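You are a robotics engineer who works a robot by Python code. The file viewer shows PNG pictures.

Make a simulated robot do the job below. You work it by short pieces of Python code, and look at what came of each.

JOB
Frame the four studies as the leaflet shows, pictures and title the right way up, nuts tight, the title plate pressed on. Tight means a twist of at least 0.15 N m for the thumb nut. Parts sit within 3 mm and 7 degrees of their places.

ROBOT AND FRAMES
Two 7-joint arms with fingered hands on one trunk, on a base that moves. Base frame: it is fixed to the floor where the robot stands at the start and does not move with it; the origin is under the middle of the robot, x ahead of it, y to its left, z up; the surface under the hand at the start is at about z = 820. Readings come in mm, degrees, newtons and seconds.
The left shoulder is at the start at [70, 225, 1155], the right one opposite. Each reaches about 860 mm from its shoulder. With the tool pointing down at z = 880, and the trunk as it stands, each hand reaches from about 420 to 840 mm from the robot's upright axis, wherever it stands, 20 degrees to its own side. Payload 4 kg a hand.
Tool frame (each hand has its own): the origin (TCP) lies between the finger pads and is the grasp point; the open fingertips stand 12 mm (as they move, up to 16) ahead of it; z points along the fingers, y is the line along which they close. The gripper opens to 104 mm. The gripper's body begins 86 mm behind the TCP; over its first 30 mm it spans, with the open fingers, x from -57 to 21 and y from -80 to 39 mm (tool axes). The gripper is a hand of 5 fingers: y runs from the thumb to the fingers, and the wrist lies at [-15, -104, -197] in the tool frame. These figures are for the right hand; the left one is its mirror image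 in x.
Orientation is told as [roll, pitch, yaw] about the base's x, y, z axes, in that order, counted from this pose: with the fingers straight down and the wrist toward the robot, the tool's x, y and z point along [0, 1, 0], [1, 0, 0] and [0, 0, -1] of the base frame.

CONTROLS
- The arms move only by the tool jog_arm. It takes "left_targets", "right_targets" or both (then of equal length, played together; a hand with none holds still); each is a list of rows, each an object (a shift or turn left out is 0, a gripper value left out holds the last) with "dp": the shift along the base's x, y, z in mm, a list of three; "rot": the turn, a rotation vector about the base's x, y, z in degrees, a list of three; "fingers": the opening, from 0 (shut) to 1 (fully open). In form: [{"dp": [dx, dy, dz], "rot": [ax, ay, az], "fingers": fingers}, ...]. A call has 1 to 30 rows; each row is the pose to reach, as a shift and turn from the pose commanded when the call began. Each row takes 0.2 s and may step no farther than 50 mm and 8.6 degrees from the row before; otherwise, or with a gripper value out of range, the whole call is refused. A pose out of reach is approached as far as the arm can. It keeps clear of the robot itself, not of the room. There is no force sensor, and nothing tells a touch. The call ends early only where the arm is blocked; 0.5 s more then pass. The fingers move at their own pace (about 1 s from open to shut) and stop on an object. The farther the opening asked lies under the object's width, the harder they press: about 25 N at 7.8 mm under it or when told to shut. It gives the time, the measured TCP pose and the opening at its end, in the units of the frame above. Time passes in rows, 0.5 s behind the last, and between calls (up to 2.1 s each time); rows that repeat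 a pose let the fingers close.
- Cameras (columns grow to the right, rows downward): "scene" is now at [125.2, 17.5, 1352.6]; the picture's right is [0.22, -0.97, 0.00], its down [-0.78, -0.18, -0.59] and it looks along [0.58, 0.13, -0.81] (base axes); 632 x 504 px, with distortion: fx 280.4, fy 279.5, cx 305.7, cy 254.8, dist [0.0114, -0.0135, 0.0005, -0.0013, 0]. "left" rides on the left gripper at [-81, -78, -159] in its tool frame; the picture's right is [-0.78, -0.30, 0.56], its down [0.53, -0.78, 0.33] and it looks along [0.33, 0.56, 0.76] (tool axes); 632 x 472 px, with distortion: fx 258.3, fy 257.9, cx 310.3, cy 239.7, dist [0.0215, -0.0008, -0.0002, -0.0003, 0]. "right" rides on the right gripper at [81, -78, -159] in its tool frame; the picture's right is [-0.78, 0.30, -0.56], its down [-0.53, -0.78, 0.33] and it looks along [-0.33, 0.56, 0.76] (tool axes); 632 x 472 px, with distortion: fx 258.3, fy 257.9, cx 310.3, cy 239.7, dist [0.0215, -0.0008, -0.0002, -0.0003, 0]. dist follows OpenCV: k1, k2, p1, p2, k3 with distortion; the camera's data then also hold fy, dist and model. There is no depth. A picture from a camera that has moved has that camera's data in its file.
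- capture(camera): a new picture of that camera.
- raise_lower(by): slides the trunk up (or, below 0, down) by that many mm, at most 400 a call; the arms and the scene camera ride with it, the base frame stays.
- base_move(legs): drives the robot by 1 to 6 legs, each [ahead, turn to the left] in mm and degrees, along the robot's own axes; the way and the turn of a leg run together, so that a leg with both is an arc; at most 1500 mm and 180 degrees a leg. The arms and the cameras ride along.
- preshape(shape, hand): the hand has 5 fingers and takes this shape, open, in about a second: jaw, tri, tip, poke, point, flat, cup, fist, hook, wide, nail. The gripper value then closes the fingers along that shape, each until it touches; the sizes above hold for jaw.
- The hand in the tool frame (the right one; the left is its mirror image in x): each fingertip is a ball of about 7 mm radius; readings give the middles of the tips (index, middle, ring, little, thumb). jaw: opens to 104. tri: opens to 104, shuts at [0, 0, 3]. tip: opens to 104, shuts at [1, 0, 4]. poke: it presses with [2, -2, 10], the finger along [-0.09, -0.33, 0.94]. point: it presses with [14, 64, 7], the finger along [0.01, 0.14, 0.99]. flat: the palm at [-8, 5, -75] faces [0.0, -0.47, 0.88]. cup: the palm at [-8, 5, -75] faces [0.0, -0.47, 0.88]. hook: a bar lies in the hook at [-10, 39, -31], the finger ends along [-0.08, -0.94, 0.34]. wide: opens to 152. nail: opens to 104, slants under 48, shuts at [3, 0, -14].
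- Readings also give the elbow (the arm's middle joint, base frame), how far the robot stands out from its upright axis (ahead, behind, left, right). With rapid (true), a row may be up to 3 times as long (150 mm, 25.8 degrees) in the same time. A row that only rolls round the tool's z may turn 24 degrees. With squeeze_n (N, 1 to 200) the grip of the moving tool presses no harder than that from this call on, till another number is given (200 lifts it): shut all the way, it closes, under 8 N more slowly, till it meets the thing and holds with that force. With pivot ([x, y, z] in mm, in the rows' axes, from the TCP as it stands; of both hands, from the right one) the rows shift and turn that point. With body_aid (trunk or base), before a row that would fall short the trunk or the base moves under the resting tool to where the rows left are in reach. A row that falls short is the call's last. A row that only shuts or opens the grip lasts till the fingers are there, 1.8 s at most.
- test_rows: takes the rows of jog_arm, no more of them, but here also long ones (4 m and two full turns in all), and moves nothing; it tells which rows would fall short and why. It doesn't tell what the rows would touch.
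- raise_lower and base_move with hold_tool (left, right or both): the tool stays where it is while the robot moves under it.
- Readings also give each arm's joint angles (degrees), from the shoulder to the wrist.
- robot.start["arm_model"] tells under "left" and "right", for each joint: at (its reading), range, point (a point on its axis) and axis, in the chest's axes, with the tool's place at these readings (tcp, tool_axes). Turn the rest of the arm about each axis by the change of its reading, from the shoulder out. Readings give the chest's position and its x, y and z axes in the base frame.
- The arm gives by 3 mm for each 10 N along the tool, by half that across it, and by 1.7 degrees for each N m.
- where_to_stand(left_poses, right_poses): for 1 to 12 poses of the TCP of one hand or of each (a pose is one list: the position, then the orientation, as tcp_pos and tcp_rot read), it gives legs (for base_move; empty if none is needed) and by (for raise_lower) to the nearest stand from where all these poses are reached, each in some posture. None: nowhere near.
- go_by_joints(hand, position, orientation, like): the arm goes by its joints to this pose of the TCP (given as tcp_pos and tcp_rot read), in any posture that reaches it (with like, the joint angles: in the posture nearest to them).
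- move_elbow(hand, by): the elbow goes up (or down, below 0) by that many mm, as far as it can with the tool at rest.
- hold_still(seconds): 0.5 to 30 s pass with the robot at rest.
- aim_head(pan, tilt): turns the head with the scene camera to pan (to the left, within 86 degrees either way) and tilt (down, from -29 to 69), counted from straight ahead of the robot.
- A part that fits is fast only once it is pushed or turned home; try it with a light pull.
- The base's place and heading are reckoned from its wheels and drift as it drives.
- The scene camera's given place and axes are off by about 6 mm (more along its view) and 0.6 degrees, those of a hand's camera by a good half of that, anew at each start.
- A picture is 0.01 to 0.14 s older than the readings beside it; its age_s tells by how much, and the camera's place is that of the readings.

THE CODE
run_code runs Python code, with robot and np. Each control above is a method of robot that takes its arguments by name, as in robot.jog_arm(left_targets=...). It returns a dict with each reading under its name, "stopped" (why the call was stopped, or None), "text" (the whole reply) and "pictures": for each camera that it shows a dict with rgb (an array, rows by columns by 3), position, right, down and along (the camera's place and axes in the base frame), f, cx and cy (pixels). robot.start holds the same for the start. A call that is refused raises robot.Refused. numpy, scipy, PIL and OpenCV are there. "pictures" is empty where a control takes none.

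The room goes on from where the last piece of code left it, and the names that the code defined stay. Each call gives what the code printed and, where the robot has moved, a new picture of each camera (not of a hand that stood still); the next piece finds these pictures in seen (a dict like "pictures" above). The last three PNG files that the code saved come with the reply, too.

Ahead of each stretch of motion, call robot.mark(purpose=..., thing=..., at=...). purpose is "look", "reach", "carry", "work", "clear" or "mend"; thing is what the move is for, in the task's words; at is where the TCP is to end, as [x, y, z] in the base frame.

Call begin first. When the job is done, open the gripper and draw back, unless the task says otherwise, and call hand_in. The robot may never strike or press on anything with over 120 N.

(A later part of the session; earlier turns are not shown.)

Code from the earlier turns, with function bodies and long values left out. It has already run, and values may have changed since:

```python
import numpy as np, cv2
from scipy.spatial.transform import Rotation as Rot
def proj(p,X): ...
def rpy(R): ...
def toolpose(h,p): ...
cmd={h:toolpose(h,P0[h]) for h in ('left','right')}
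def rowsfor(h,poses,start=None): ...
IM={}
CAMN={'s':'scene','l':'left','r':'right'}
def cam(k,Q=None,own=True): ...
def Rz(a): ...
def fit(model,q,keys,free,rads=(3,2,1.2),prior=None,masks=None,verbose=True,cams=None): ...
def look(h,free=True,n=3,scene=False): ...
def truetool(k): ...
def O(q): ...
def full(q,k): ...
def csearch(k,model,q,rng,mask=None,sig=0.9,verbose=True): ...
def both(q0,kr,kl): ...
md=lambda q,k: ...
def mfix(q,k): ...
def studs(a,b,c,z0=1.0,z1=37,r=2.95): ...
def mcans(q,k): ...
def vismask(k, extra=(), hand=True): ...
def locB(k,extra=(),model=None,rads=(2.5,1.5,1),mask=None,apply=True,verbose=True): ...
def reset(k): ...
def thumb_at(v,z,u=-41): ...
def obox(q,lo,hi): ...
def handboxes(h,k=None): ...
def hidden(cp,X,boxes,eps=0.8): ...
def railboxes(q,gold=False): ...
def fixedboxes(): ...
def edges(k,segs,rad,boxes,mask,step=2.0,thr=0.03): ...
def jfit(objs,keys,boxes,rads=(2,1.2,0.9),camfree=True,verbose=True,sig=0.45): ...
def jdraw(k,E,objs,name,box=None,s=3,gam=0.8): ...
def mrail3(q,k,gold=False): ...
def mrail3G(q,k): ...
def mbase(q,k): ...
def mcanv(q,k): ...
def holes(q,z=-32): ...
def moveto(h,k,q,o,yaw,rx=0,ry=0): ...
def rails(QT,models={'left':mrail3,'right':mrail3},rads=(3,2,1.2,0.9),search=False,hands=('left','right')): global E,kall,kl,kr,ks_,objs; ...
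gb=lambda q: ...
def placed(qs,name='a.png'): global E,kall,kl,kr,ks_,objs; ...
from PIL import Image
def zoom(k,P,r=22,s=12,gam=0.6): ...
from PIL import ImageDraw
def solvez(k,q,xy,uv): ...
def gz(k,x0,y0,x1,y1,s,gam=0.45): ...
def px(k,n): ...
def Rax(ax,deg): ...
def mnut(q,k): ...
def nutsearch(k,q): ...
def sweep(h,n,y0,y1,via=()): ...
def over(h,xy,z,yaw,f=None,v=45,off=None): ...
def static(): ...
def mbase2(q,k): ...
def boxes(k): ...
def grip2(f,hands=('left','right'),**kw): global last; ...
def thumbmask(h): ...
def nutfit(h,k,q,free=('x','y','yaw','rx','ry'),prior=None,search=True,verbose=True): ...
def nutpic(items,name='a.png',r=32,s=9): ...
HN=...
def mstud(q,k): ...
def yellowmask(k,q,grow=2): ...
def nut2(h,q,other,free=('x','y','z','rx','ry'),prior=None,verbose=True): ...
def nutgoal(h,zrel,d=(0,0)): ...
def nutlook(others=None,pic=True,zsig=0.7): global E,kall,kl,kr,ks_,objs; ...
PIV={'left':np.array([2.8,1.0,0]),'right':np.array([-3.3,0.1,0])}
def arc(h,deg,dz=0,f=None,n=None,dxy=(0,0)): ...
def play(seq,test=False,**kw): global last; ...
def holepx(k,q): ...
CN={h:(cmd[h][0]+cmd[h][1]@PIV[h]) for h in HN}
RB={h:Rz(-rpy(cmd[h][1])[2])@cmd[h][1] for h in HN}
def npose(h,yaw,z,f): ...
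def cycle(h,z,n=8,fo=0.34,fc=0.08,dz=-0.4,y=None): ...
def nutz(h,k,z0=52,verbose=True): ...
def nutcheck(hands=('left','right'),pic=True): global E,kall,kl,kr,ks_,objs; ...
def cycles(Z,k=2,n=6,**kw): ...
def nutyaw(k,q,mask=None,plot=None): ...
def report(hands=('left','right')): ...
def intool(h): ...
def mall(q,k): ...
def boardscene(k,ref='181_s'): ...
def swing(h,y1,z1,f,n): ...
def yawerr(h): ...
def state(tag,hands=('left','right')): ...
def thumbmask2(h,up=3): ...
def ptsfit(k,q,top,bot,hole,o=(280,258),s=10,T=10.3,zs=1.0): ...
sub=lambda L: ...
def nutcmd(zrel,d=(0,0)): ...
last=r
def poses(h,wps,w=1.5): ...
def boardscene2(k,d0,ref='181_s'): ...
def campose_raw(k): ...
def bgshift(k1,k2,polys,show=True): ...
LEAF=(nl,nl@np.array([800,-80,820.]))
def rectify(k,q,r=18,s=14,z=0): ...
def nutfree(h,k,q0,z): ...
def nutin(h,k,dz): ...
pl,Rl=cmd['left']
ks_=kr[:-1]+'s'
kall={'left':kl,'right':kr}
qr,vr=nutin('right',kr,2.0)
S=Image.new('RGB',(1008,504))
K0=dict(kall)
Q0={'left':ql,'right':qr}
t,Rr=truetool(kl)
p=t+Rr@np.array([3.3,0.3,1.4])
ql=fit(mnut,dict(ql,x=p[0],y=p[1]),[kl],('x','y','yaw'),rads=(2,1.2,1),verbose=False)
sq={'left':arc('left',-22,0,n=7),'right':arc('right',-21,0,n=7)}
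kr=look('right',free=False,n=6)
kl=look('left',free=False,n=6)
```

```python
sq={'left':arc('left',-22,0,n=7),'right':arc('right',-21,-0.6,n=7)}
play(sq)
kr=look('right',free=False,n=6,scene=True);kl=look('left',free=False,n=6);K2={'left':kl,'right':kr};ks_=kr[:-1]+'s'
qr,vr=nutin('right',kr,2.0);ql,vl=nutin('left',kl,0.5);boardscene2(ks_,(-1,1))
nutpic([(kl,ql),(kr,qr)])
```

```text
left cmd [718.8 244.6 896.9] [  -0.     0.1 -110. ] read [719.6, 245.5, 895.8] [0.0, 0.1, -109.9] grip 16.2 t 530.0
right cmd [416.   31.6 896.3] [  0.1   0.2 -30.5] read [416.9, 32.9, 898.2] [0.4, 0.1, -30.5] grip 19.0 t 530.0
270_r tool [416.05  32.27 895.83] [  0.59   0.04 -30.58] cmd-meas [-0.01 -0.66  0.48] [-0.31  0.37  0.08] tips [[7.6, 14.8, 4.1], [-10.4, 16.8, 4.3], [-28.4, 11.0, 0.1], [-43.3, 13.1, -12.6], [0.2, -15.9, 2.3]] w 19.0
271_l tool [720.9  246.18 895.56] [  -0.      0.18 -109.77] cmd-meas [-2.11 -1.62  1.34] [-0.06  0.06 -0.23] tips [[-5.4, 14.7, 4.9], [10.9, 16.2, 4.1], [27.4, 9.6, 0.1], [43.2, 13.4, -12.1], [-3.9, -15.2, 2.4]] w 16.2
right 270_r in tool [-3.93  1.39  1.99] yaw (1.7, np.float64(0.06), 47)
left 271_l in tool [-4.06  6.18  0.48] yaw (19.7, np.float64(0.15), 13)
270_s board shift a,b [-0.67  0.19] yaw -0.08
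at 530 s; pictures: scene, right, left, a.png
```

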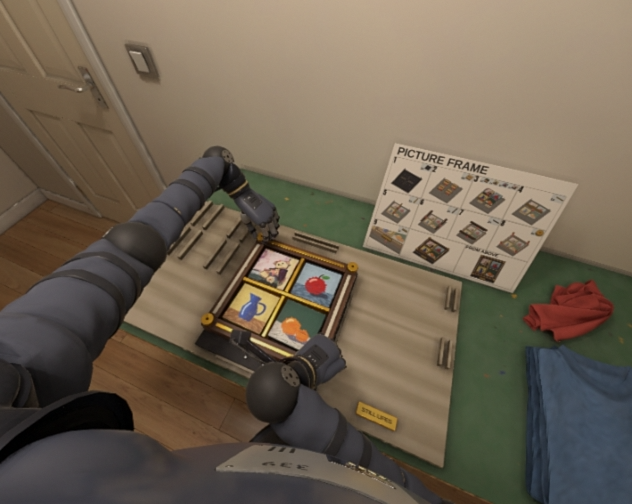

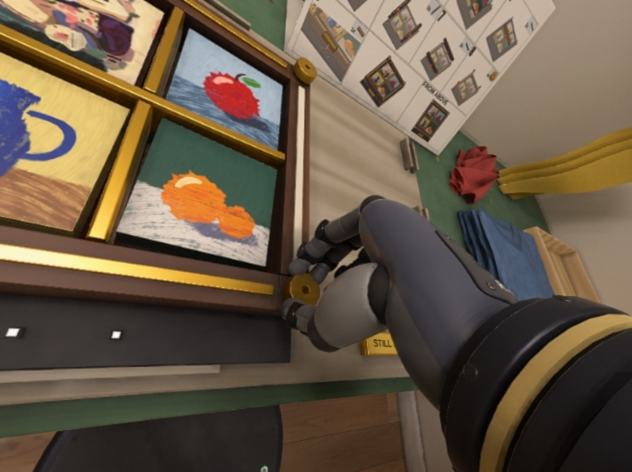

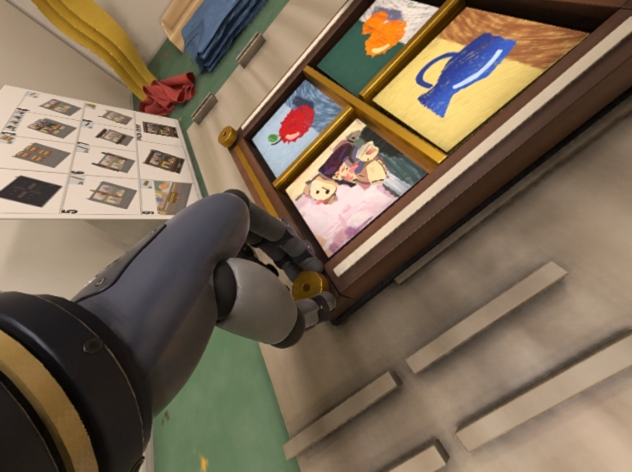

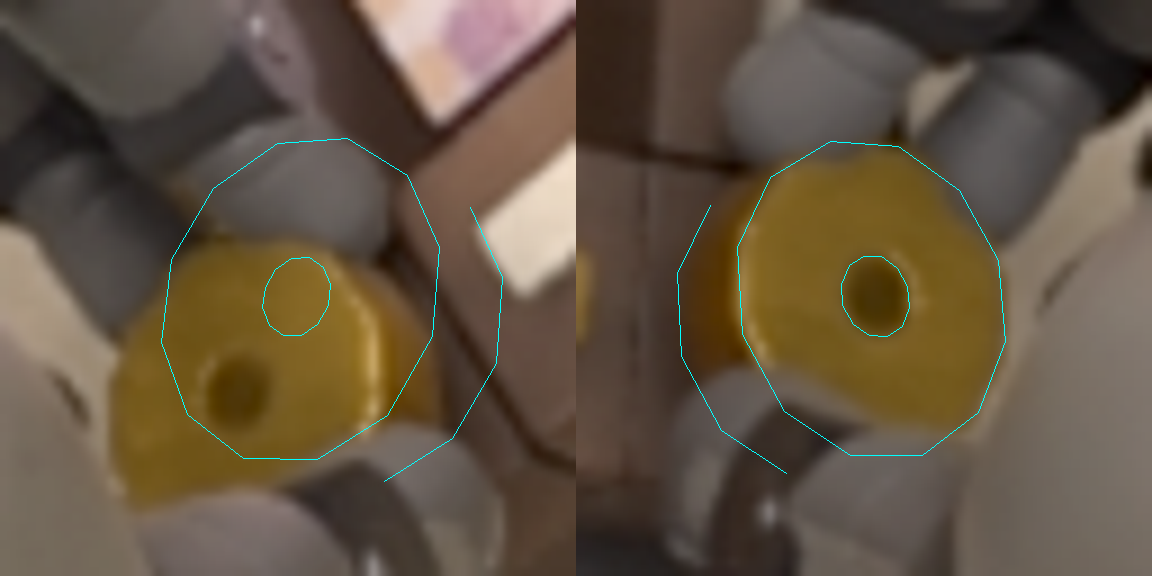

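```python
grip2(0.36)
kr=look('right',free=False,n=6,scene=True);kl=look('left',free=False,n=6);K3={'left':kl,'right':kr};ks_=kr[:-1]+'s';kall=dict(K3)
polysR=[([(295,45),(300,2),(545,2),(440,145)],LEAF),([(445,145),(500,145),(500,200),(540,290),(480,260),(445,200)],840),([(356,335),(395,335),(395,360),(356,360)],849),([(285,405),(410,400),(410,468),(285,468)],0),([(398,135),(420,135),(420,175),(398,175)],843),([(5,368),(225,362),(225,378),(5,385)],843),([(60,410),(275,408),(275,468),(60,468)],300)]
polysL=[([(2,90),(150,122),(192,195),(170,212),(2,212)],LEAF),([(150,10),(250,5),(195,90),(145,118)],840),([(400,295),(590,240),(630,260),(630,470),(280,470),(280,420)],842),([(160,400),(230,400),(230,470),(160,470)],820)]
bgshift(K2['right'],kr,polysR);bgshift(K2['left'],kl,polysL)
def nutin2(h,k,v0):
    t,Rr=truetool(k);p=t+Rr@np.array(v0)
    q=dict(HN[h],x=p[0],y=p[1],z=p[2],rx=0,ry=0,Tn=10.5)
    q=csearch(k,mnut,q,dict(u=(3,1),v=(3,1),yaw=(12.5,5)),verbose=False)
    q=fit(mnut,q,[k],('x','y','yaw'),rads=(2,1.2,1),verbose=False)
    print(h,k,'in tool',(Rr.T@(O(q)-t)).round(2),'yaw',nutyaw(k,q));return q
ql=nutin2('left',kl,(3.5,1,0.7));qr=nutin2('right',kr,(-3.5,1,1.6))
S=Image.new('RGB',(1008,1008));S.paste(rectify(K0['left'],Q0['left']),(0,0));S.paste(rectify(K0['right'],Q0['right']),(504,0));S.paste(rectify(kl,ql),(0,504));S.paste(rectify(kr,qr),(504,504));S.save('a.png')
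boardscene2(ks_,(-1,1))
```

```text
left grip 39.4 [[-5.0, 25.9, 4.1], [10.9, 26.8, 3.3], [27.6, 25.1, 0.2], [43.3, 28.2, -11.6], [0.1, -27.2, 2.7]] [718.8, 247.1, 897.8] None t 531.7
right grip 36.8 [[5.3, 25.8, 3.7], [-11.0, 26.5, 4.0], [-27.7, 26.6, 0.2], [-42.4, 28.0, -11.9], [0.3, -27.4, 3.2]] [415.8, 31.5, 897.5] None t 531.7
272_r tool [414.82  32.62 895.79] [  0.5    0.15 -30.38] cmd-meas [ 1.22 -1.01  0.52] [-0.29  0.22 -0.12] tips [[5.3, 25.8, 3.7], [-11.0, 26.5, 4.0], [-27.7, 26.6, 0.2], [-42.4, 28.0, -11.9], [0.3, -27.4, 3.2]] w 36.8
273_l tool [719.08 246.39 896.15] [  -0.06    0.19 -109.99] cmd-meas [-0.28 -1.83  0.75] [-0.09  0.01 -0.01] tips [[-5.0, 25.9, 4.1], [10.9, 26.8, 3.3], [27.6, 25.1, 0.2], [43.3, 28.2, -11.6], [0.1, -27.2, 2.7]] w 39.4
270_r -> 272_r n 190 dt [-0.9  -0.18 -0.06] drot [-0.018  0.088  0.095] sd [0.018 0.026 0.028 0.003 0.002 0.002] mad 0.046
271_l -> 273_l n 189 dt [-0.05  0.93  0.57] drot [ 0.099 -0.023 -0.136] sd [0.022 0.018 0.047 0.005 0.009 0.003] mad 0.078
left 273_l in tool [4.12 2.08 0.7 ] yaw {0: (10.2, np.float64(0.14), 59), 1: (24.1, np.float64(0.08), 50), 2: (8.4, np.float64(0.17), 37), None: (10.3, np.float64(0.05), 146)}
right 272_r in tool [-3.25  2.01  1.6 ] yaw {0: (1.7, np.float64(0.05), 86), 1: (1.8, np.float64(0.07), 39), 2: (3.0, np.float64(0.17), 38), None: (2.1, np.float64(0.07), 163)}
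272_s board shift a,b [-9.72 -0.05] yaw 0.19
at 532 s; pictures: scene, right, left, a.png
```

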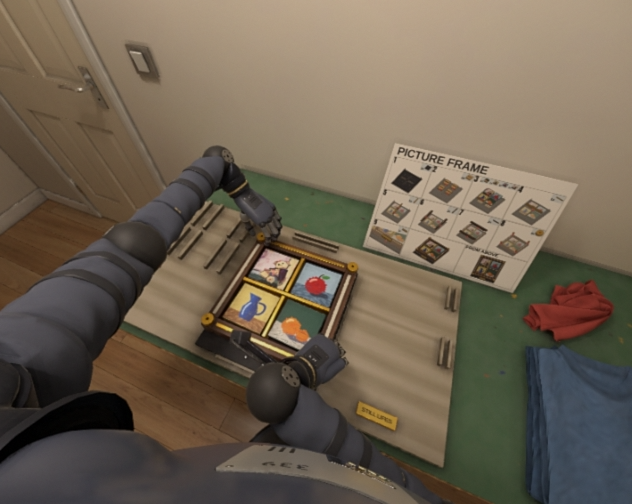

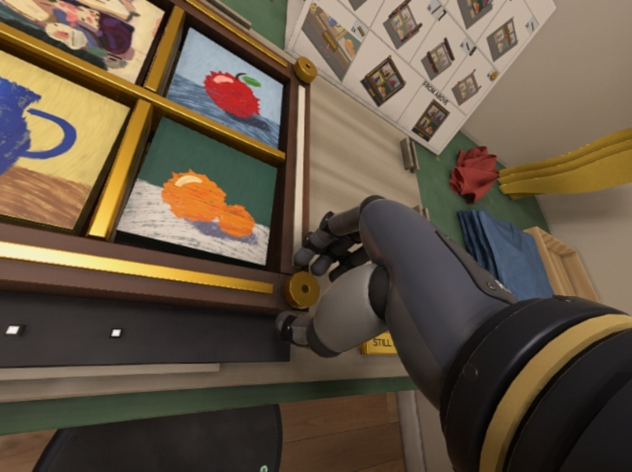

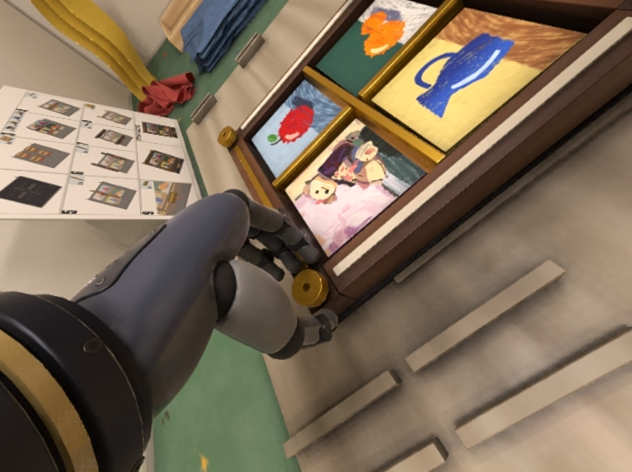

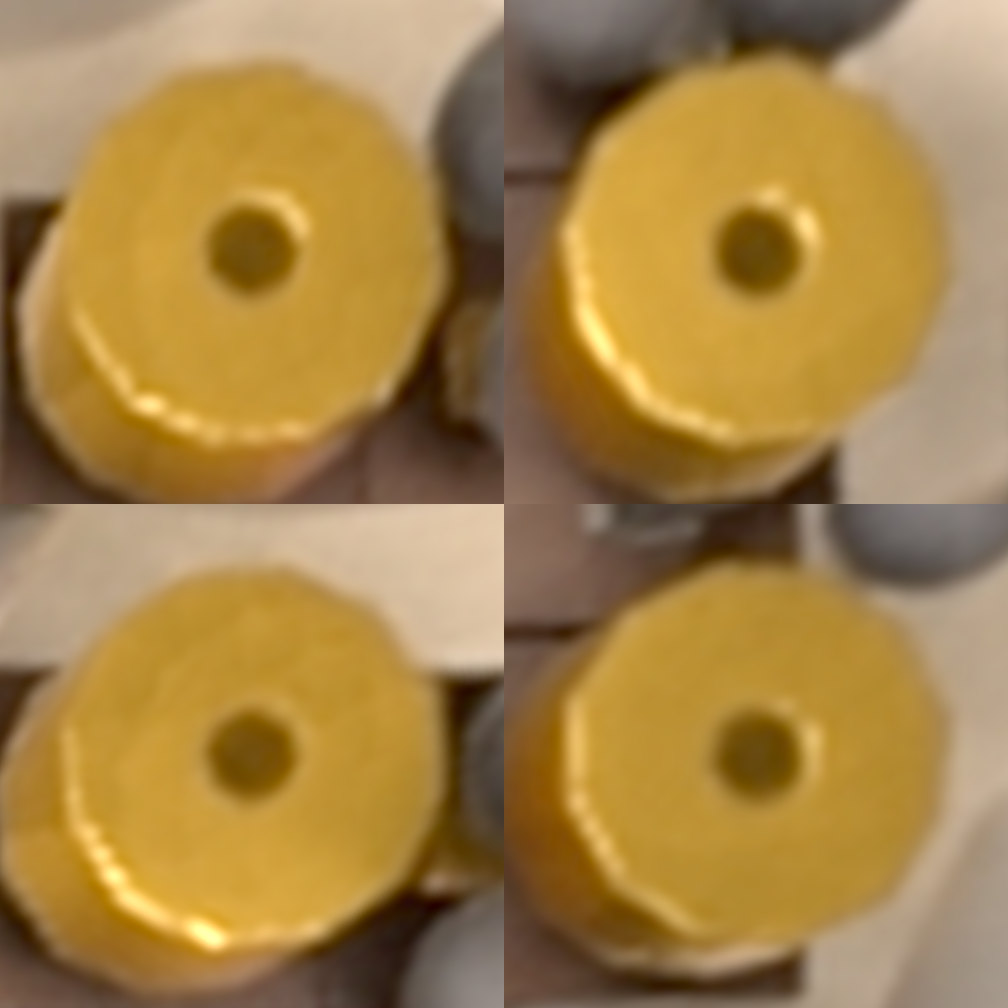

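```python
ks=[k for k in IM if k.split('_')[0].isdigit() and 205<=int(k.split('_')[0])<=224 and k[-1] in 'lr']
S=Image.new('RGB',(316*6,236*((len(ks)+5)//6)))
for i,k in enumerate(ks):
    im=Image.fromarray(np.clip(IM[k]['rgb'],0,255).astype(np.uint8)).resize((316,236));ImageDraw.Draw(im).text((3,3),k,fill=(255,255,0));S.paste(im,(i%6*316,i//6*236))
    t,Rr=toolpose(CAMN[k[-1]],IM[k]);print(k,t.round(1),rpy(Rr).round(2))
S.save('a.png')
```

```text
205_r [681.2  -9.7 898.7] [  1.1    0.36 -31.41]
206_l [454.9 292.8 894. ] [  -0.47   -0.27 -116.27]
207_r [677.8 -15.3 899.1] [  0.12   0.45 -31.86]
208_l [460.9 293.  898.8] [  -0.16    0.23 -116.05]
209_r [679.1 -19.4 896.1] [-0.26 -0.02 86.28]
210_l [462.3 291.3 896.9] [ -0.24  -0.18 -93.08]
211_r [671.8 -20.2 898.5] [ 0.16  0.39 87.02]
212_l [460.  291.3 896.3] [ -0.2   -0.11 -93.28]
213_r [673.5 -21.  895.2] [ 0.11  0.31 87.02]
214_l [460.1 290.9 896.3] [ -0.17  -0.04 -93.17]
215_r [671.4 -20.4 895.5] [ 0.25  0.45 73.3 ]
216_l [459.4 289.9 895.3] [  -0.23   -0.01 -106.85]
217_r [672.4 -19.5 896.1] [ 0.13  0.44 73.01]
218_l [459.4 290.8 898.3] [   0.01   -0.02 -107.27]
219_r [670.4 -21.2 894.1] [ 0.24  0.79 68.49]
220_l [417.5 327.2 882.4] [-0.13  0.1   4.9 ]
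221_r [674.3 -20.6 896.7] [-0.05  0.53 68.01]
222_l [418.  327.3 882.6] [-0.13  0.12  4.88]
223_l [419.3 326.6 853.4] [-0.07  0.15  4.85]
224_r [629.7 -69.9 939. ] [  0.84  -0.06 107.96]
at 532 s; pictures: a.png
```

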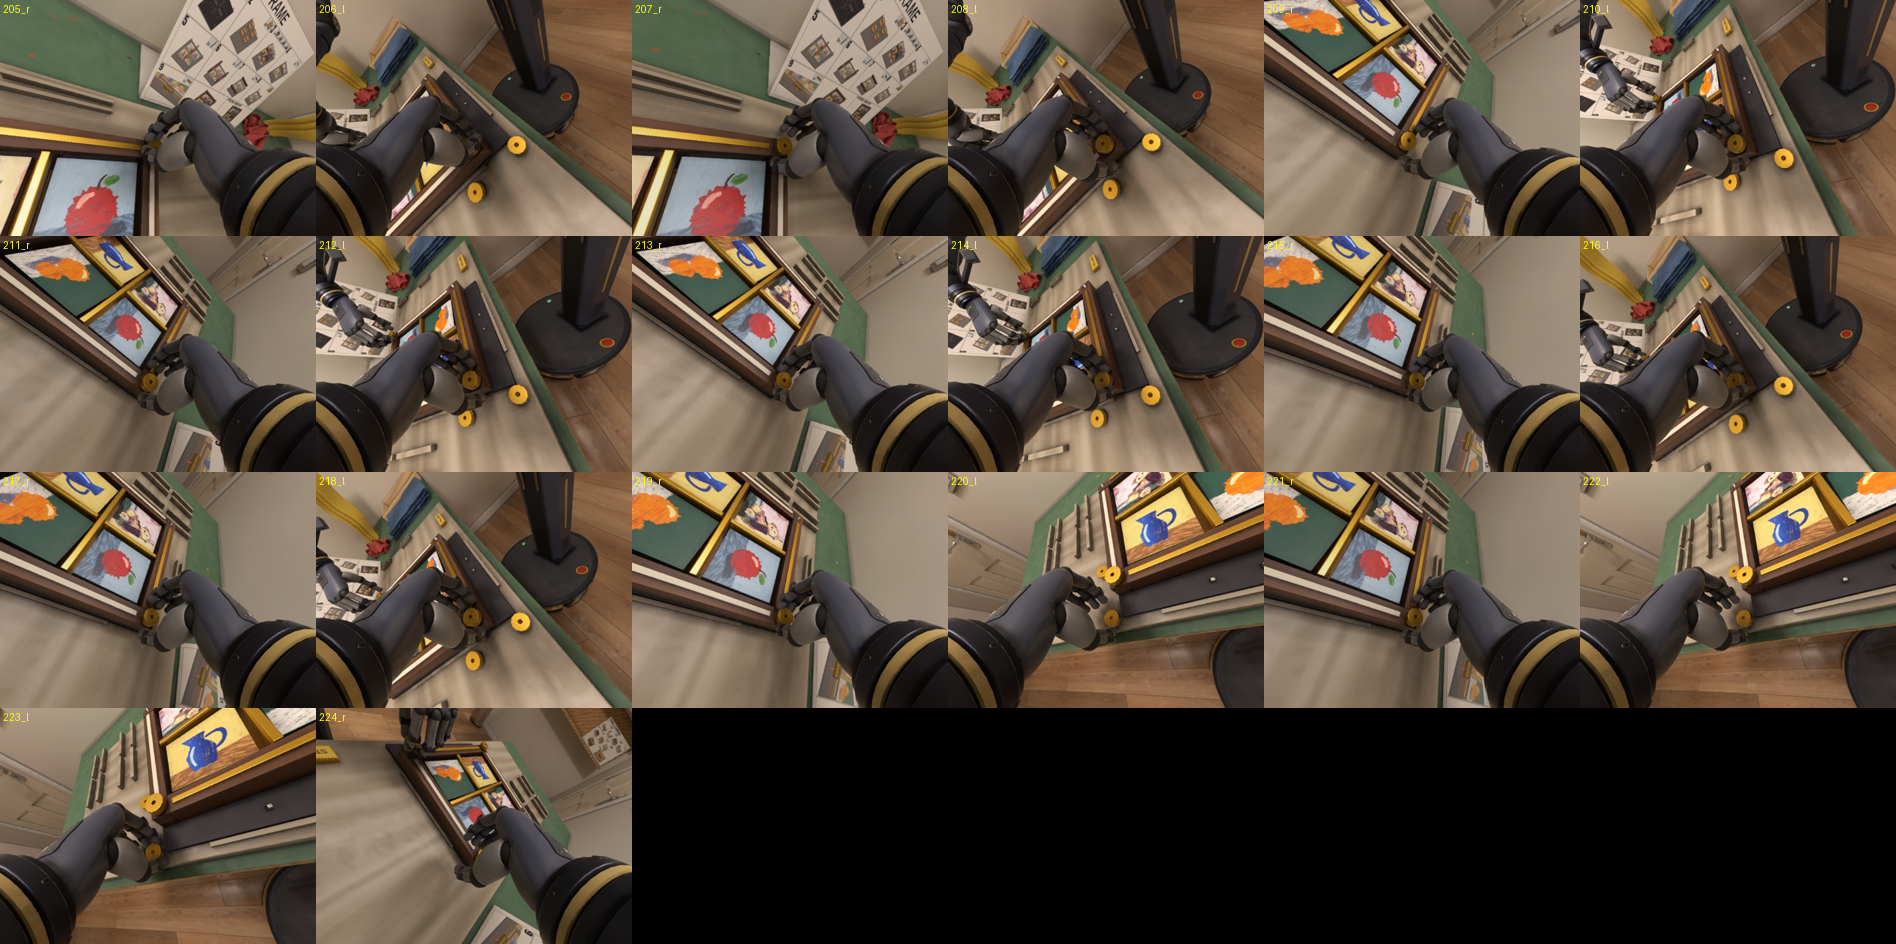

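```python
pl=[([(400,5),(632,5),(632,120),(600,260),(470,160)],0),([(120,5),(230,5),(200,110),(100,170)],840),([(230,5),(330,5),(300,110),(230,130)],845),([(360,260),(420,260),(420,340),(360,340)],852),([(260,340),(340,340),(340,420),(260,420)],852)]
bgshift('216_l','218_l',pl)
pr_=[([(300,5),(360,5),(400,130),(360,150),(300,90)],842),([(10,5),(290,5),(300,110),(260,250),(10,130)],872),([(345,370),(440,370),(440,468),(335,468)],850),([(5,200),(250,330),(250,468),(5,468)],839)]
bgshift('215_r','217_r',pr_);bgshift('219_r','221_r',pr_)
```

```text
216_l -> 218_l n 180 dt [ 0.45 -1.28 -0.13] drot [-0.083 -0.042 -0.507] sd [0.056 0.05  0.123 0.009 0.008 0.008] mad 0.145
215_r -> 217_r n 184 dt [ 2.   -0.02  1.28] drot [ 0.159 -0.051 -0.14 ] sd [0.11  0.074 0.097 0.026 0.042 0.019] mad 0.224
219_r -> 221_r n 191 dt [3.07 0.83 1.65] drot [ 0.129 -0.172 -0.499] sd [0.038 0.035 0.037 0.01  0.018 0.008] mad 0.116
at 532 s; pictures: none, as the robot has not moved
```

```python
nutcheck()
for h in kall: print(h,intool(h))
def tilted(h,th):
    return RB[h]@Rot.from_euler('x',th,degrees=True).as_matrix()
for th in (6,-6): print(th,(tilted('right',th)@np.array([0,-19,0])).round(2))
```

```text
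left 275_l top z_rel 47.72 off [-0.2  -0.09] yaw 21.2 tool z 896.7
    tips [[-5.0, 25.9, 4.1], [10.9, 26.8, 3.3], [27.6, 25.1, 0.2], [43.3, 28.2, -11.6], [0.1, -27.2, 2.7]] turned 1528
right 274_r top z_rel 49.5 off [-0.28 -0.07] yaw 1.8 tool z 896.0
    tips [[5.3, 25.8, 3.7], [-11.0, 26.5, 4.0], [-27.7, 26.6, 0.2], [-42.4, 28.0, -11.9], [0.3, -27.4, 3.2]] turned 1472.0
left (array([5.41, 2.02, 1.06]), array([-1.3 , -1.43,  0.24]))
right (array([-1.73,  1.28,  0.37]), array([0.43, 2.32, 0.32]))
6 [-18.89  -0.     2.05]
-6 [-18.9    0.    -1.92]
at 532 s; pictures: a.png
```

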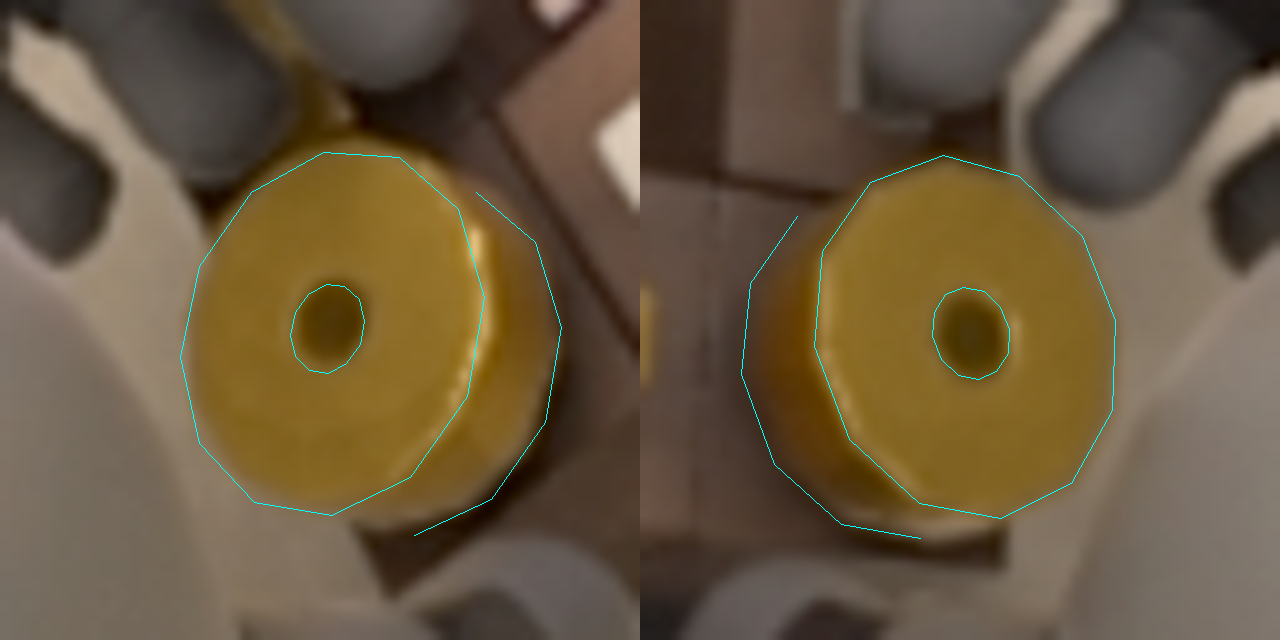

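```python
CN['left']=cmd['left'][0]+cmd['left'][1]@np.array([4.3,2.2,0]);CN['right']=cmd['right'][0]+cmd['right'][1]@np.array([-3.1,1.9,0])
PIV['left']=np.array([2.9,1.0,3.0]);PIV['right']=np.array([-2.7,1.5,3.0])
def tpose(h,yaw,ztcp,f,th):
    Rn=Rz(yaw)@tilted(h,th);o=Rn@PIV[h];return (np.r_[CN[h][:2]-o[:2],ztcp],Rn,f)
def tswing(h,y0,y1,z0,z1,th0,th1,f=0.36,n=7):
    s=[]
    for i in range(1,n+1):
        u=i/n;v=min(1,u*2.2);w=np.clip((u-0.4)/0.6,0,1)
        s.append(tpose(h,y0+(y1-y0)*u,z0+0.6*np.sin(np.pi*min(1,u*1.3))+(z1-z0)*w,f,th0+(th1-th0)*v))
    return s
sq={'left':tswing('left',-110,-74,896.9,894.7,0,-7),'right':tswing('right',-30.5,10,896.5,894.2,0,-7)}
full={h:sq[h]+[tpose(h,y,z,0.36,-7) for y in np.linspace(*yy,7)[1:]] for h,yy,z in (('left',(-74,-110),894.7),('right',(10,-30),894.2))}
print(robot.test_rows(**{h+'_targets':rowsfor(h,v) for h,v in full.items()})['text'])
print(last['left_joint angles'],last['right_joint angles'])
```

```text
every row is in reach
left fingertips at the last pose, as now bent (base frame): [[706.0, 222.0, 894.0], [721.0, 215.0, 894.0], [738.0, 211.0, 898.0], [752.0, 205.0, 910.0], [730.0, 270.0, 889.0]]
right fingertips at the last pose, as now bent (base frame): [[441.0, 23.0, 894.0], [433.0, 9.0, 893.0], [424.0, -6.0, 897.0], [417.0, -19.0, 910.0], [393.0, 45.0, 888.0]]
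[54.9, 23.2, -38.8, 38.4, 78.9, -95.1, -107.3] [-0.4, -2.4, -67.5, 113.9, -42.3, -114.3, 79.2]
at 532 s; pictures: scene
```

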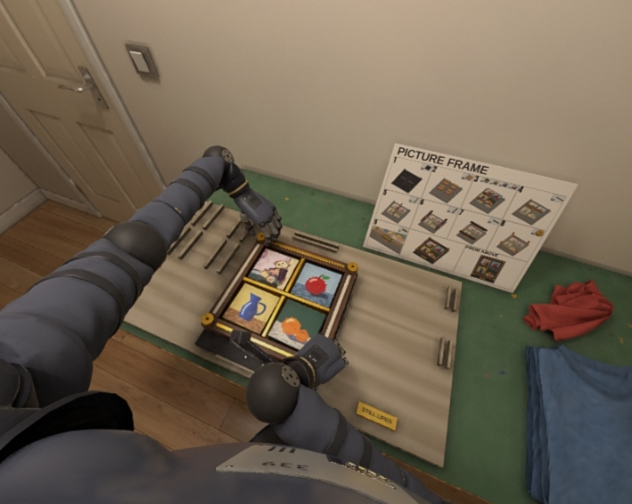

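```python
robot.mark(purpose='work',thing='tighten the far-left and near-right thumb nuts',at=sq['left'][-1][0].round(1).tolist())
play(sq)
kr=look('right',free=False,n=6,scene=True);kl=look('left',free=False,n=6);K0={'left':kl,'right':kr};ks_=kr[:-1]+'s';kall=dict(K0)
def nutin3(h,k,ztop=895.8,mask=False):
    t,Rr=truetool(k);dz=cmd[h][0][2]+{'left':0.3,'right':0.9}[h]-ztop;p=t+Rr@PIV[h];p[2]=t[2]-dz
    q=dict(HN[h],x=p[0],y=p[1],z=p[2],rx=0,ry=0,Tn=10.5);m=thumbmask(h) if mask else None
    q=csearch(k,mnut,q,dict(u=(3,1),v=(3,1),yaw=(12.5,5)),mask=m,verbose=False)
    q=fit(mnut,q,[k],('x','y','yaw'),rads=(2,1.2,1),masks={k:m} if mask else None,verbose=False)
    print(h,k,'off pivot (base)',(O(q)-p)[:2].round(2),'yaw',nutyaw(k,q,m));return q
Q0={h:nutin3(h,K0[h]) for h in K0}
nutpic([(K0[h],Q0[h]) for h in K0],r=32,s=10)
```

```text
left cmd [718.9 241.5 894.7] [ -0.   -6.9 -74. ] read [720.0, 241.5, 894.8] [-0.1, -6.7, -73.9] grip 39.0 t 534.0
right cmd [413.8  30.3 894.2] [ 0.1 -6.8 10. ] read [414.6, 29.9, 896.2] [0.3, -6.9, 9.9] grip 36.8 t 534.0
276_r tool [413.99  28.34 896.54] [ 0.32 -6.87  9.79] cmd-meas [-0.17  1.97 -2.34] [-0.19  0.04  0.17] tips [[5.3, 25.8, 3.7], [-11.0, 26.5, 4.0], [-27.7, 26.6, 0.2], [-42.4, 28.0, -11.9], [0.3, -27.4, 3.2]] w 36.8
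277_l tool [719.82 242.89 894.67] [ -0.13  -6.74 -73.88] cmd-meas [-0.89 -1.36  0.03] [-0.13 -0.13 -0.1 ] tips [[-5.0, 25.9, 4.1], [11.5, 26.5, 3.4], [27.6, 25.1, 0.2], [43.3, 28.2, -11.6], [0.1, -27.2, 2.7]] w 39.0
left 277_l off pivot (base) [-0.32  0.9 ] yaw {0: (10.8, np.float64(0.14), 76), 1: (25.1, np.float64(0.19), 7), 2: (11.2, np.float64(0.24), 18), None: (11.0, np.float64(0.12), 101)}
right 276_r off pivot (base) [-0.61  1.51] yaw {0: (0.6, np.float64(0.08), 48), 1: (1.8, np.float64(0.11), 33), 2: (2.6, np.float64(0.12), 40), None: (1.5, np.float64(0.09), 121)}
at 534 s; pictures: scene, right, left, a.png
```

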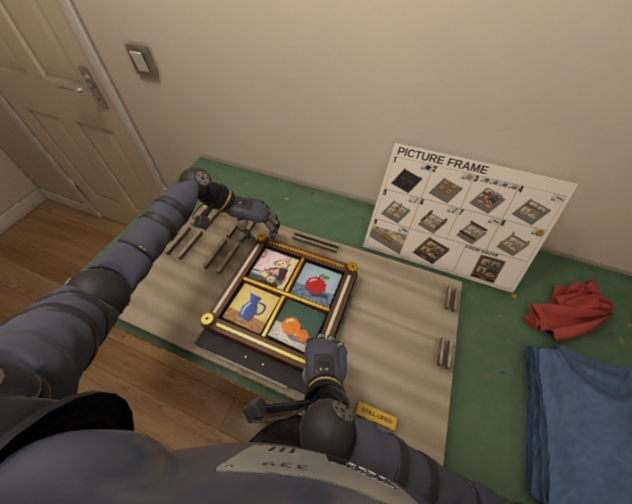

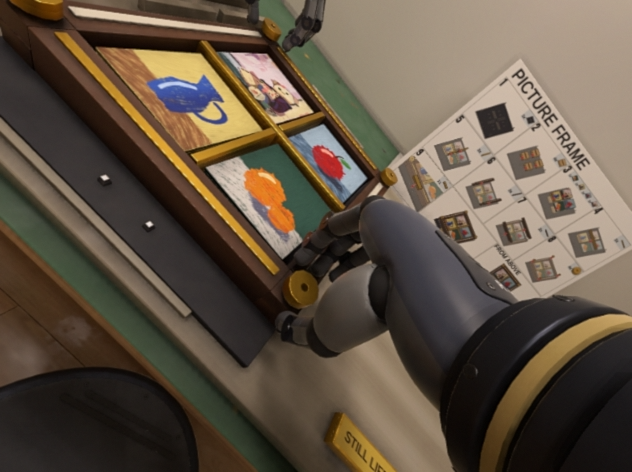

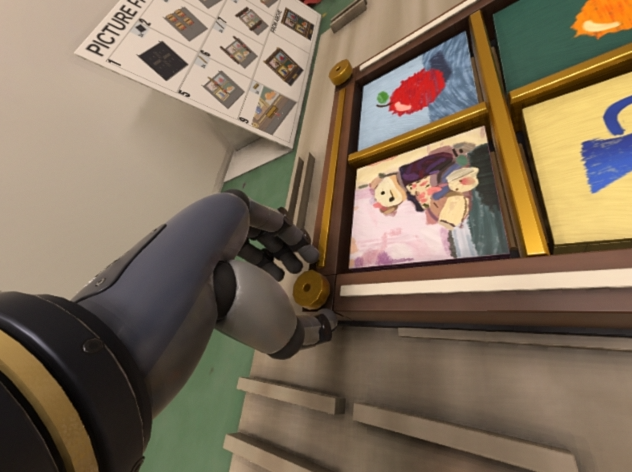

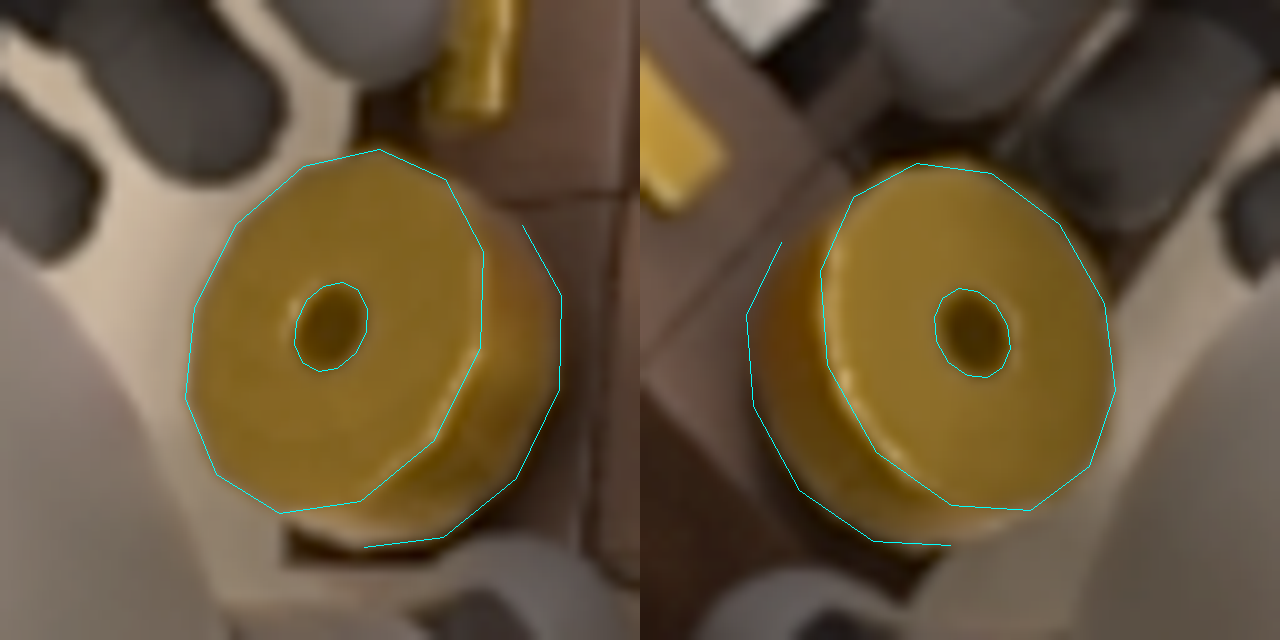

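```python
CN['left']=CN['left']+[-0.3,0.7,0];CN['right']=CN['right']+[-0.4,0.8,0]
play({'left':[tpose('left',-74,894.7,0.36,-7)],'right':[tpose('right',10,894.0,0.36,-7)]}) if False else None
grip2(0.0,squeeze_n=22)
sq={h:[tpose(h,y,z,0.0,-7) for y in np.linspace(*yy,9)[1:]] for h,yy,z in (('left',(-74,-110),894.7),('right',(10,-30),894.2))}
play(sq)
kr=look('right',free=False,n=6,scene=True);kl=look('left',free=False,n=6);K2={'left':kl,'right':kr};ks_=kr[:-1]+'s'
S=Image.new('RGB',(1280,640));S.paste(gz(kl,270,250,350,330,8,0.7),(0,0));S.paste(gz(kr,265,250,345,330,8,0.7),(640,0));S.save('a.png')
```

```text
left grip 17.6 [[-5.2, 15.2, 3.9], [11.2, 16.5, 4.1], [27.3, 9.7, 0.4], [43.5, 12.2, -12.1], [-1.3, -17.7, 3.0]] [719.6, 241.8, 895.2] None t 536.7
right grip 16.3 [[5.8, 18.0, 4.2], [-11.0, 18.5, 4.4], [-28.3, 11.5, 0.7], [-41.7, 13.4, -12.5], [0.0, -16.3, 2.5]] [413.1, 31.4, 895.0] None t 536.7
left cmd [719.5 244.  894.7] [  -0.    -6.9 -110. ] read [720.7, 245.1, 893.2] [0.0, -7.3, -109.9] grip 15.6 t 538.8
right cmd [415.5  32.  894.2] [  0.1  -6.8 -30. ] read [415.3, 35.6, 895.0] [0.2, -7.0, -29.5] grip 15.6 t 538.8
278_r tool [414.71  33.93 894.35] [  0.33  -6.95 -29.6 ] cmd-meas [ 0.75 -1.9  -0.15] [-0.1   0.22 -0.44] tips [[7.8, 14.0, 3.4], [-11.3, 20.3, 5.2], [-28.3, 11.5, 0.7], [-41.7, 13.4, -12.5], [-2.4, -13.9, 1.7]] w 15.6
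279_l tool [720.49 245.1  893.13] [  -0.11   -7.29 -109.64] cmd-meas [-0.97 -1.12  1.57] [ 0.34 -0.2  -0.34] tips [[-5.3, 15.0, 3.9], [12.7, 16.1, 4.0], [27.3, 9.7, 0.4], [43.5, 12.2, -12.1], [-5.5, -14.3, 2.8]] w 15.6
at 539 s; pictures: scene, right, left, a.png
```

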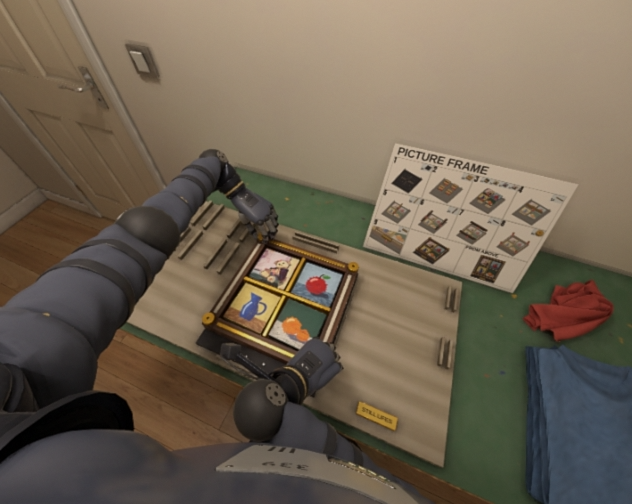

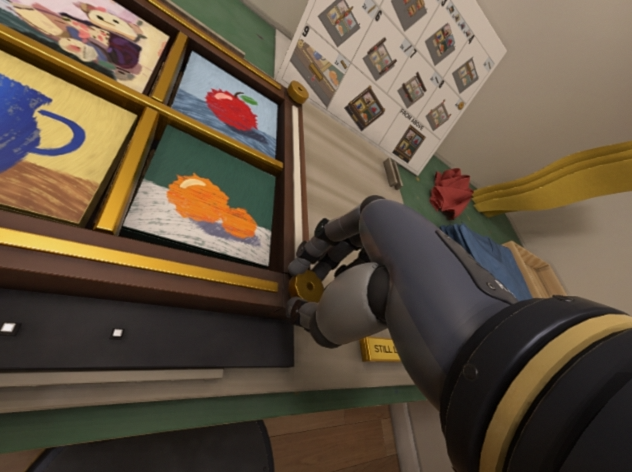

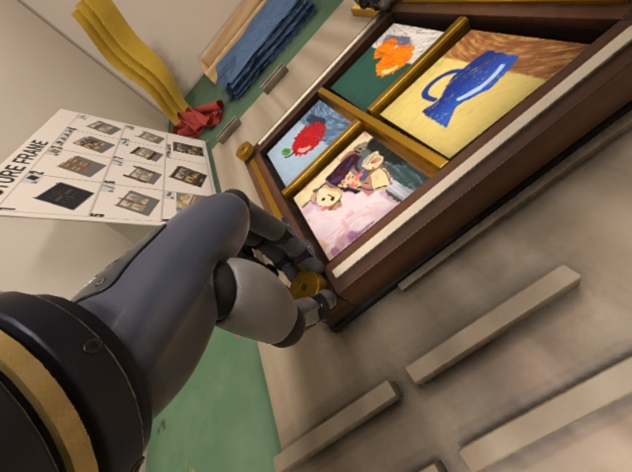

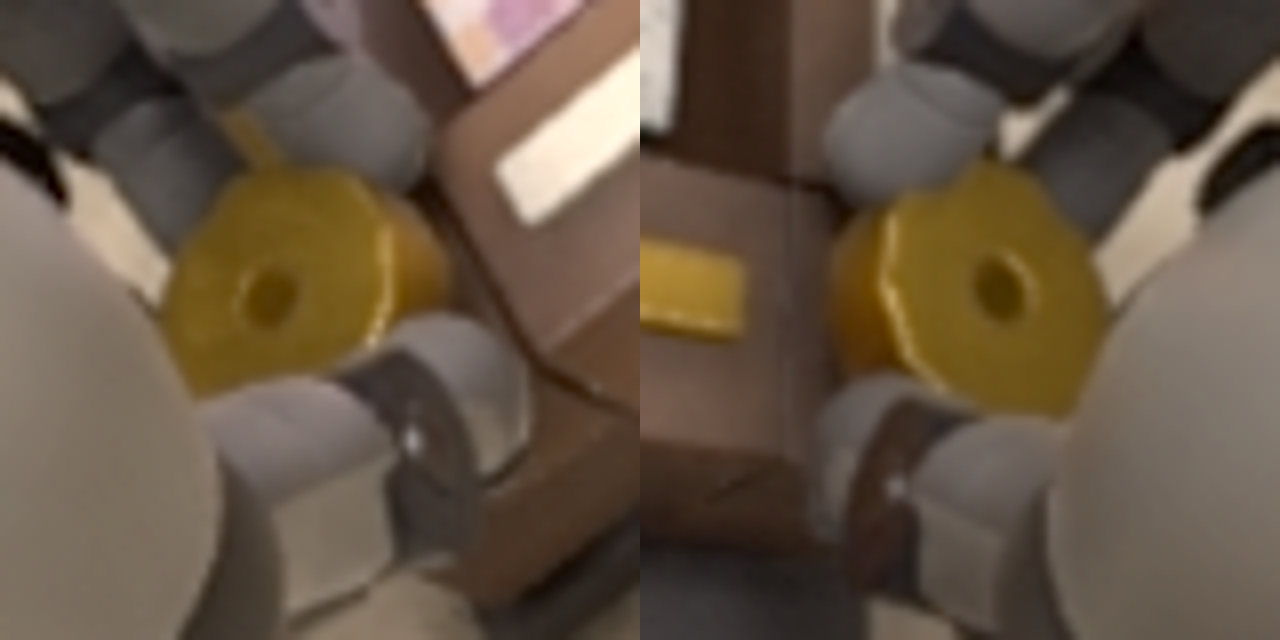

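```python
grip2(0.36)
kr=look('right',free=False,n=6,scene=True);kl=look('left',free=False,n=6);K3={'left':kl,'right':kr};ks_=kr[:-1]+'s';kall=dict(K3)
polysR=[([(282,72),(312,2),(465,2),(503,48),(418,168)],LEAF),([(432,165),(475,165),(475,220),(540,290),(480,265),(432,215)],840),([(358,338),(395,338),(395,364),(358,364)],849),([(285,420),(410,405),(410,468),(285,468)],0),([(380,152),(405,152),(405,192),(380,192)],843),([(5,376),(228,368),(228,383),(5,392)],843),([(90,435),(275,420),(275,468),(60,468)],300)]
polysL=[([(2,165),(58,112),(202,145),(208,195),(170,220),(2,215)],LEAF),([(200,60),(260,5),(310,5),(225,100),(215,140),(175,135)],840),([(395,290),(580,255),(630,270),(630,470),(270,470),(280,420)],842),([(160,400),(230,400),(230,470),(160,470)],820)]
bgshift(K2['right'],kr,polysR);bgshift(K2['left'],kl,polysL)
Q3={h:nutin3(h,K3[h]) for h in K3}
S=Image.new('RGB',(1008,1008));S.paste(rectify(K0['left'],Q0['left']),(0,0));S.paste(rectify(K0['right'],Q0['right']),(504,0));S.paste(rectify(kl,Q3['left']),(0,504));S.paste(rectify(kr,Q3['right']),(504,504));S.save('a.png')
```

```text
left grip 40.1 [[-5.4, 25.9, 3.7], [10.3, 25.8, 3.6], [27.6, 27.0, 0.1], [42.6, 27.9, -11.9], [-0.3, -28.2, 1.6]] [721.9, 245.3, 895.4] None t 541.0
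right grip 37.7 [[6.8, 25.7, 4.2], [-10.9, 26.8, 4.3], [-27.8, 26.4, 0.0], [-41.8, 28.6, -12.0], [0.6, -27.1, 2.6]] [414.8, 32.2, 894.8] None t 541.0
280_r tool [414.04  31.47 894.82] [  0.11  -6.86 -30.05] cmd-meas [ 1.41  0.56 -0.62] [0.05 0.04 0.04] tips [[6.8, 25.7, 4.2], [-10.9, 26.8, 4.3], [-27.8, 26.4, 0.0], [-41.8, 28.6, -12.0], [0.6, -27.1, 2.6]] w 37.7
281_l tool [722.3  245.68 893.99] [  -0.06   -6.87 -109.78] cmd-meas [-2.77 -1.7   0.71] [-0.04 -0.01 -0.21] tips [[-5.4, 25.9, 3.7], [10.3, 25.8, 3.6], [27.6, 27.0, 0.1], [42.6, 27.9, -11.9], [-0.3, -28.2, 1.6]] w 40.1
278_r -> 280_r n 212 dt [-0.42 -2.66 -0.79] drot [-0.098  0.248 -0.572] sd [0.047 0.079 0.09  0.009 0.008 0.008] mad 0.108
279_l -> 281_l n 185 dt [ 1.22 -0.05  0.58] drot [ 0.234 -0.138 -0.105] sd [0.03  0.023 0.074 0.007 0.012 0.004] mad 0.09
left 281_l off pivot (base) [ 0.13 -2.02] yaw {0: (9.7, np.float64(0.06), 70), 1: (28.1, np.float64(0.1), 31), 2: (10.7, np.float64(0.13), 26), None: (7.4, np.float64(0.03), 127)}
right 280_r off pivot (base) [ 1.38 -1.33] yaw {0: (15.5, np.float64(0.06), 80), 1: (21.2, np.float64(0.1), 20), 2: (13.5, np.float64(0.19), 37), None: (15.7, np.float64(0.07), 137)}
at 541 s; pictures: scene, right, left, a.png
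```

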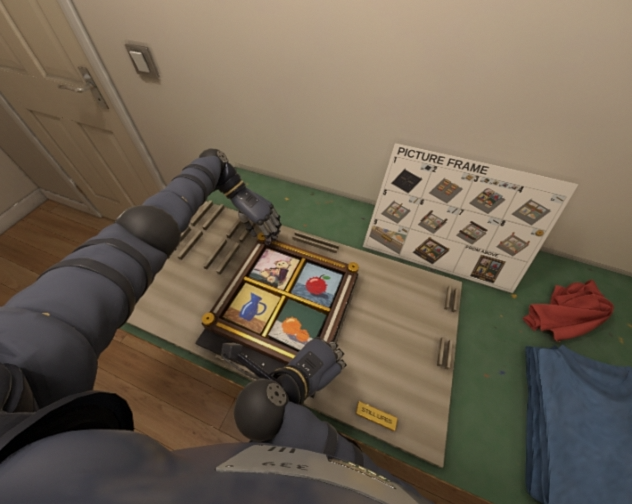

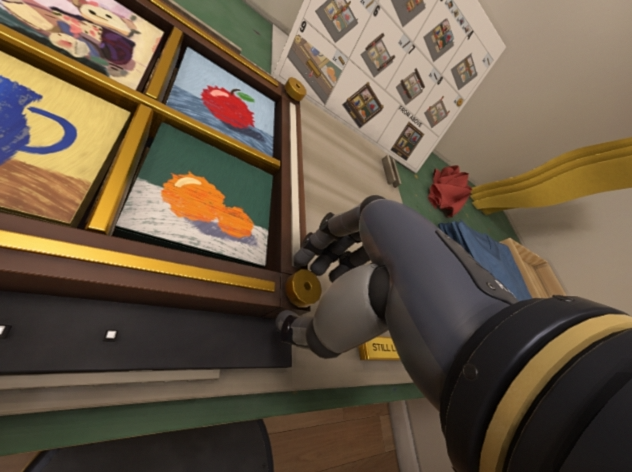

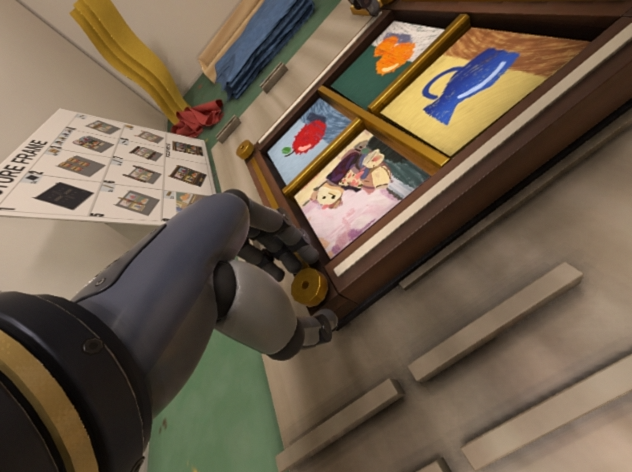

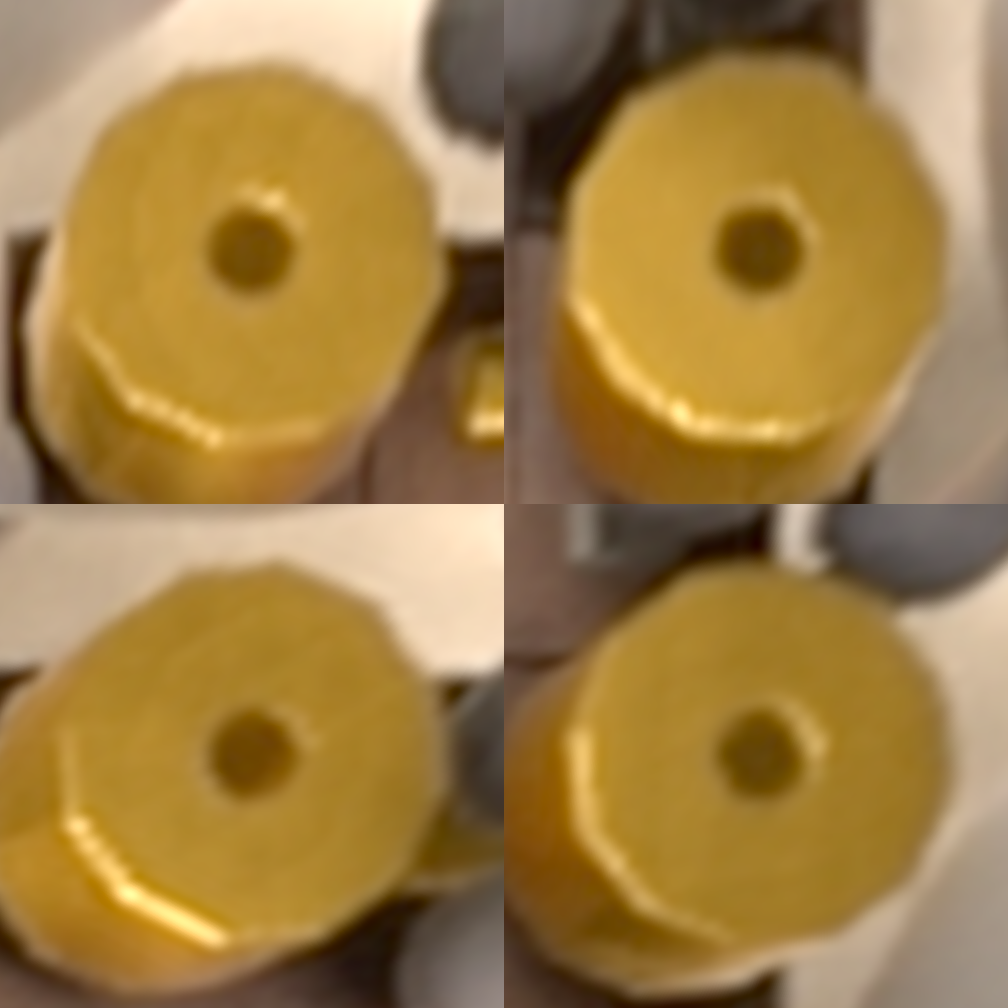

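```python
P=np.array([357,-110,846.]);ks=['233_r','236_r','253_r','255_r','263_r','265_r','166_r','168_r','181_r']
S=Image.new('RGB',(1620,1620))
for i,k in enumerate(ks):
    u=proj(cam(k),P[None])[0];print(k,u.round(),np.linalg.norm(cam(k)['position']-P).round())
    im,_=zoom(k,P,r=54 if i>1 else 90,s=5 if i>1 else 3,gam=0.7);ImageDraw.Draw(im).text((3,3),k,fill=(255,255,0));S.paste(im,(i%3*540,i//3*540))
S.save('a.png')
gz('239_r',280,0,560,160,5,0.8).save('b.png')
```

```text
233_r [ 46. 393.] 239.0
236_r [ 40. 405.] 221.0
253_r [376. 378.] 317.0
255_r [364. 426.] 306.0
263_r [364. 421.] 305.0
265_r [375. 404.] 313.0
166_r [188. 155.] 293.0
168_r [203. 125.] 255.0
181_r [139.  38.] 324.0
at 541 s; pictures: a.png, b.png
```

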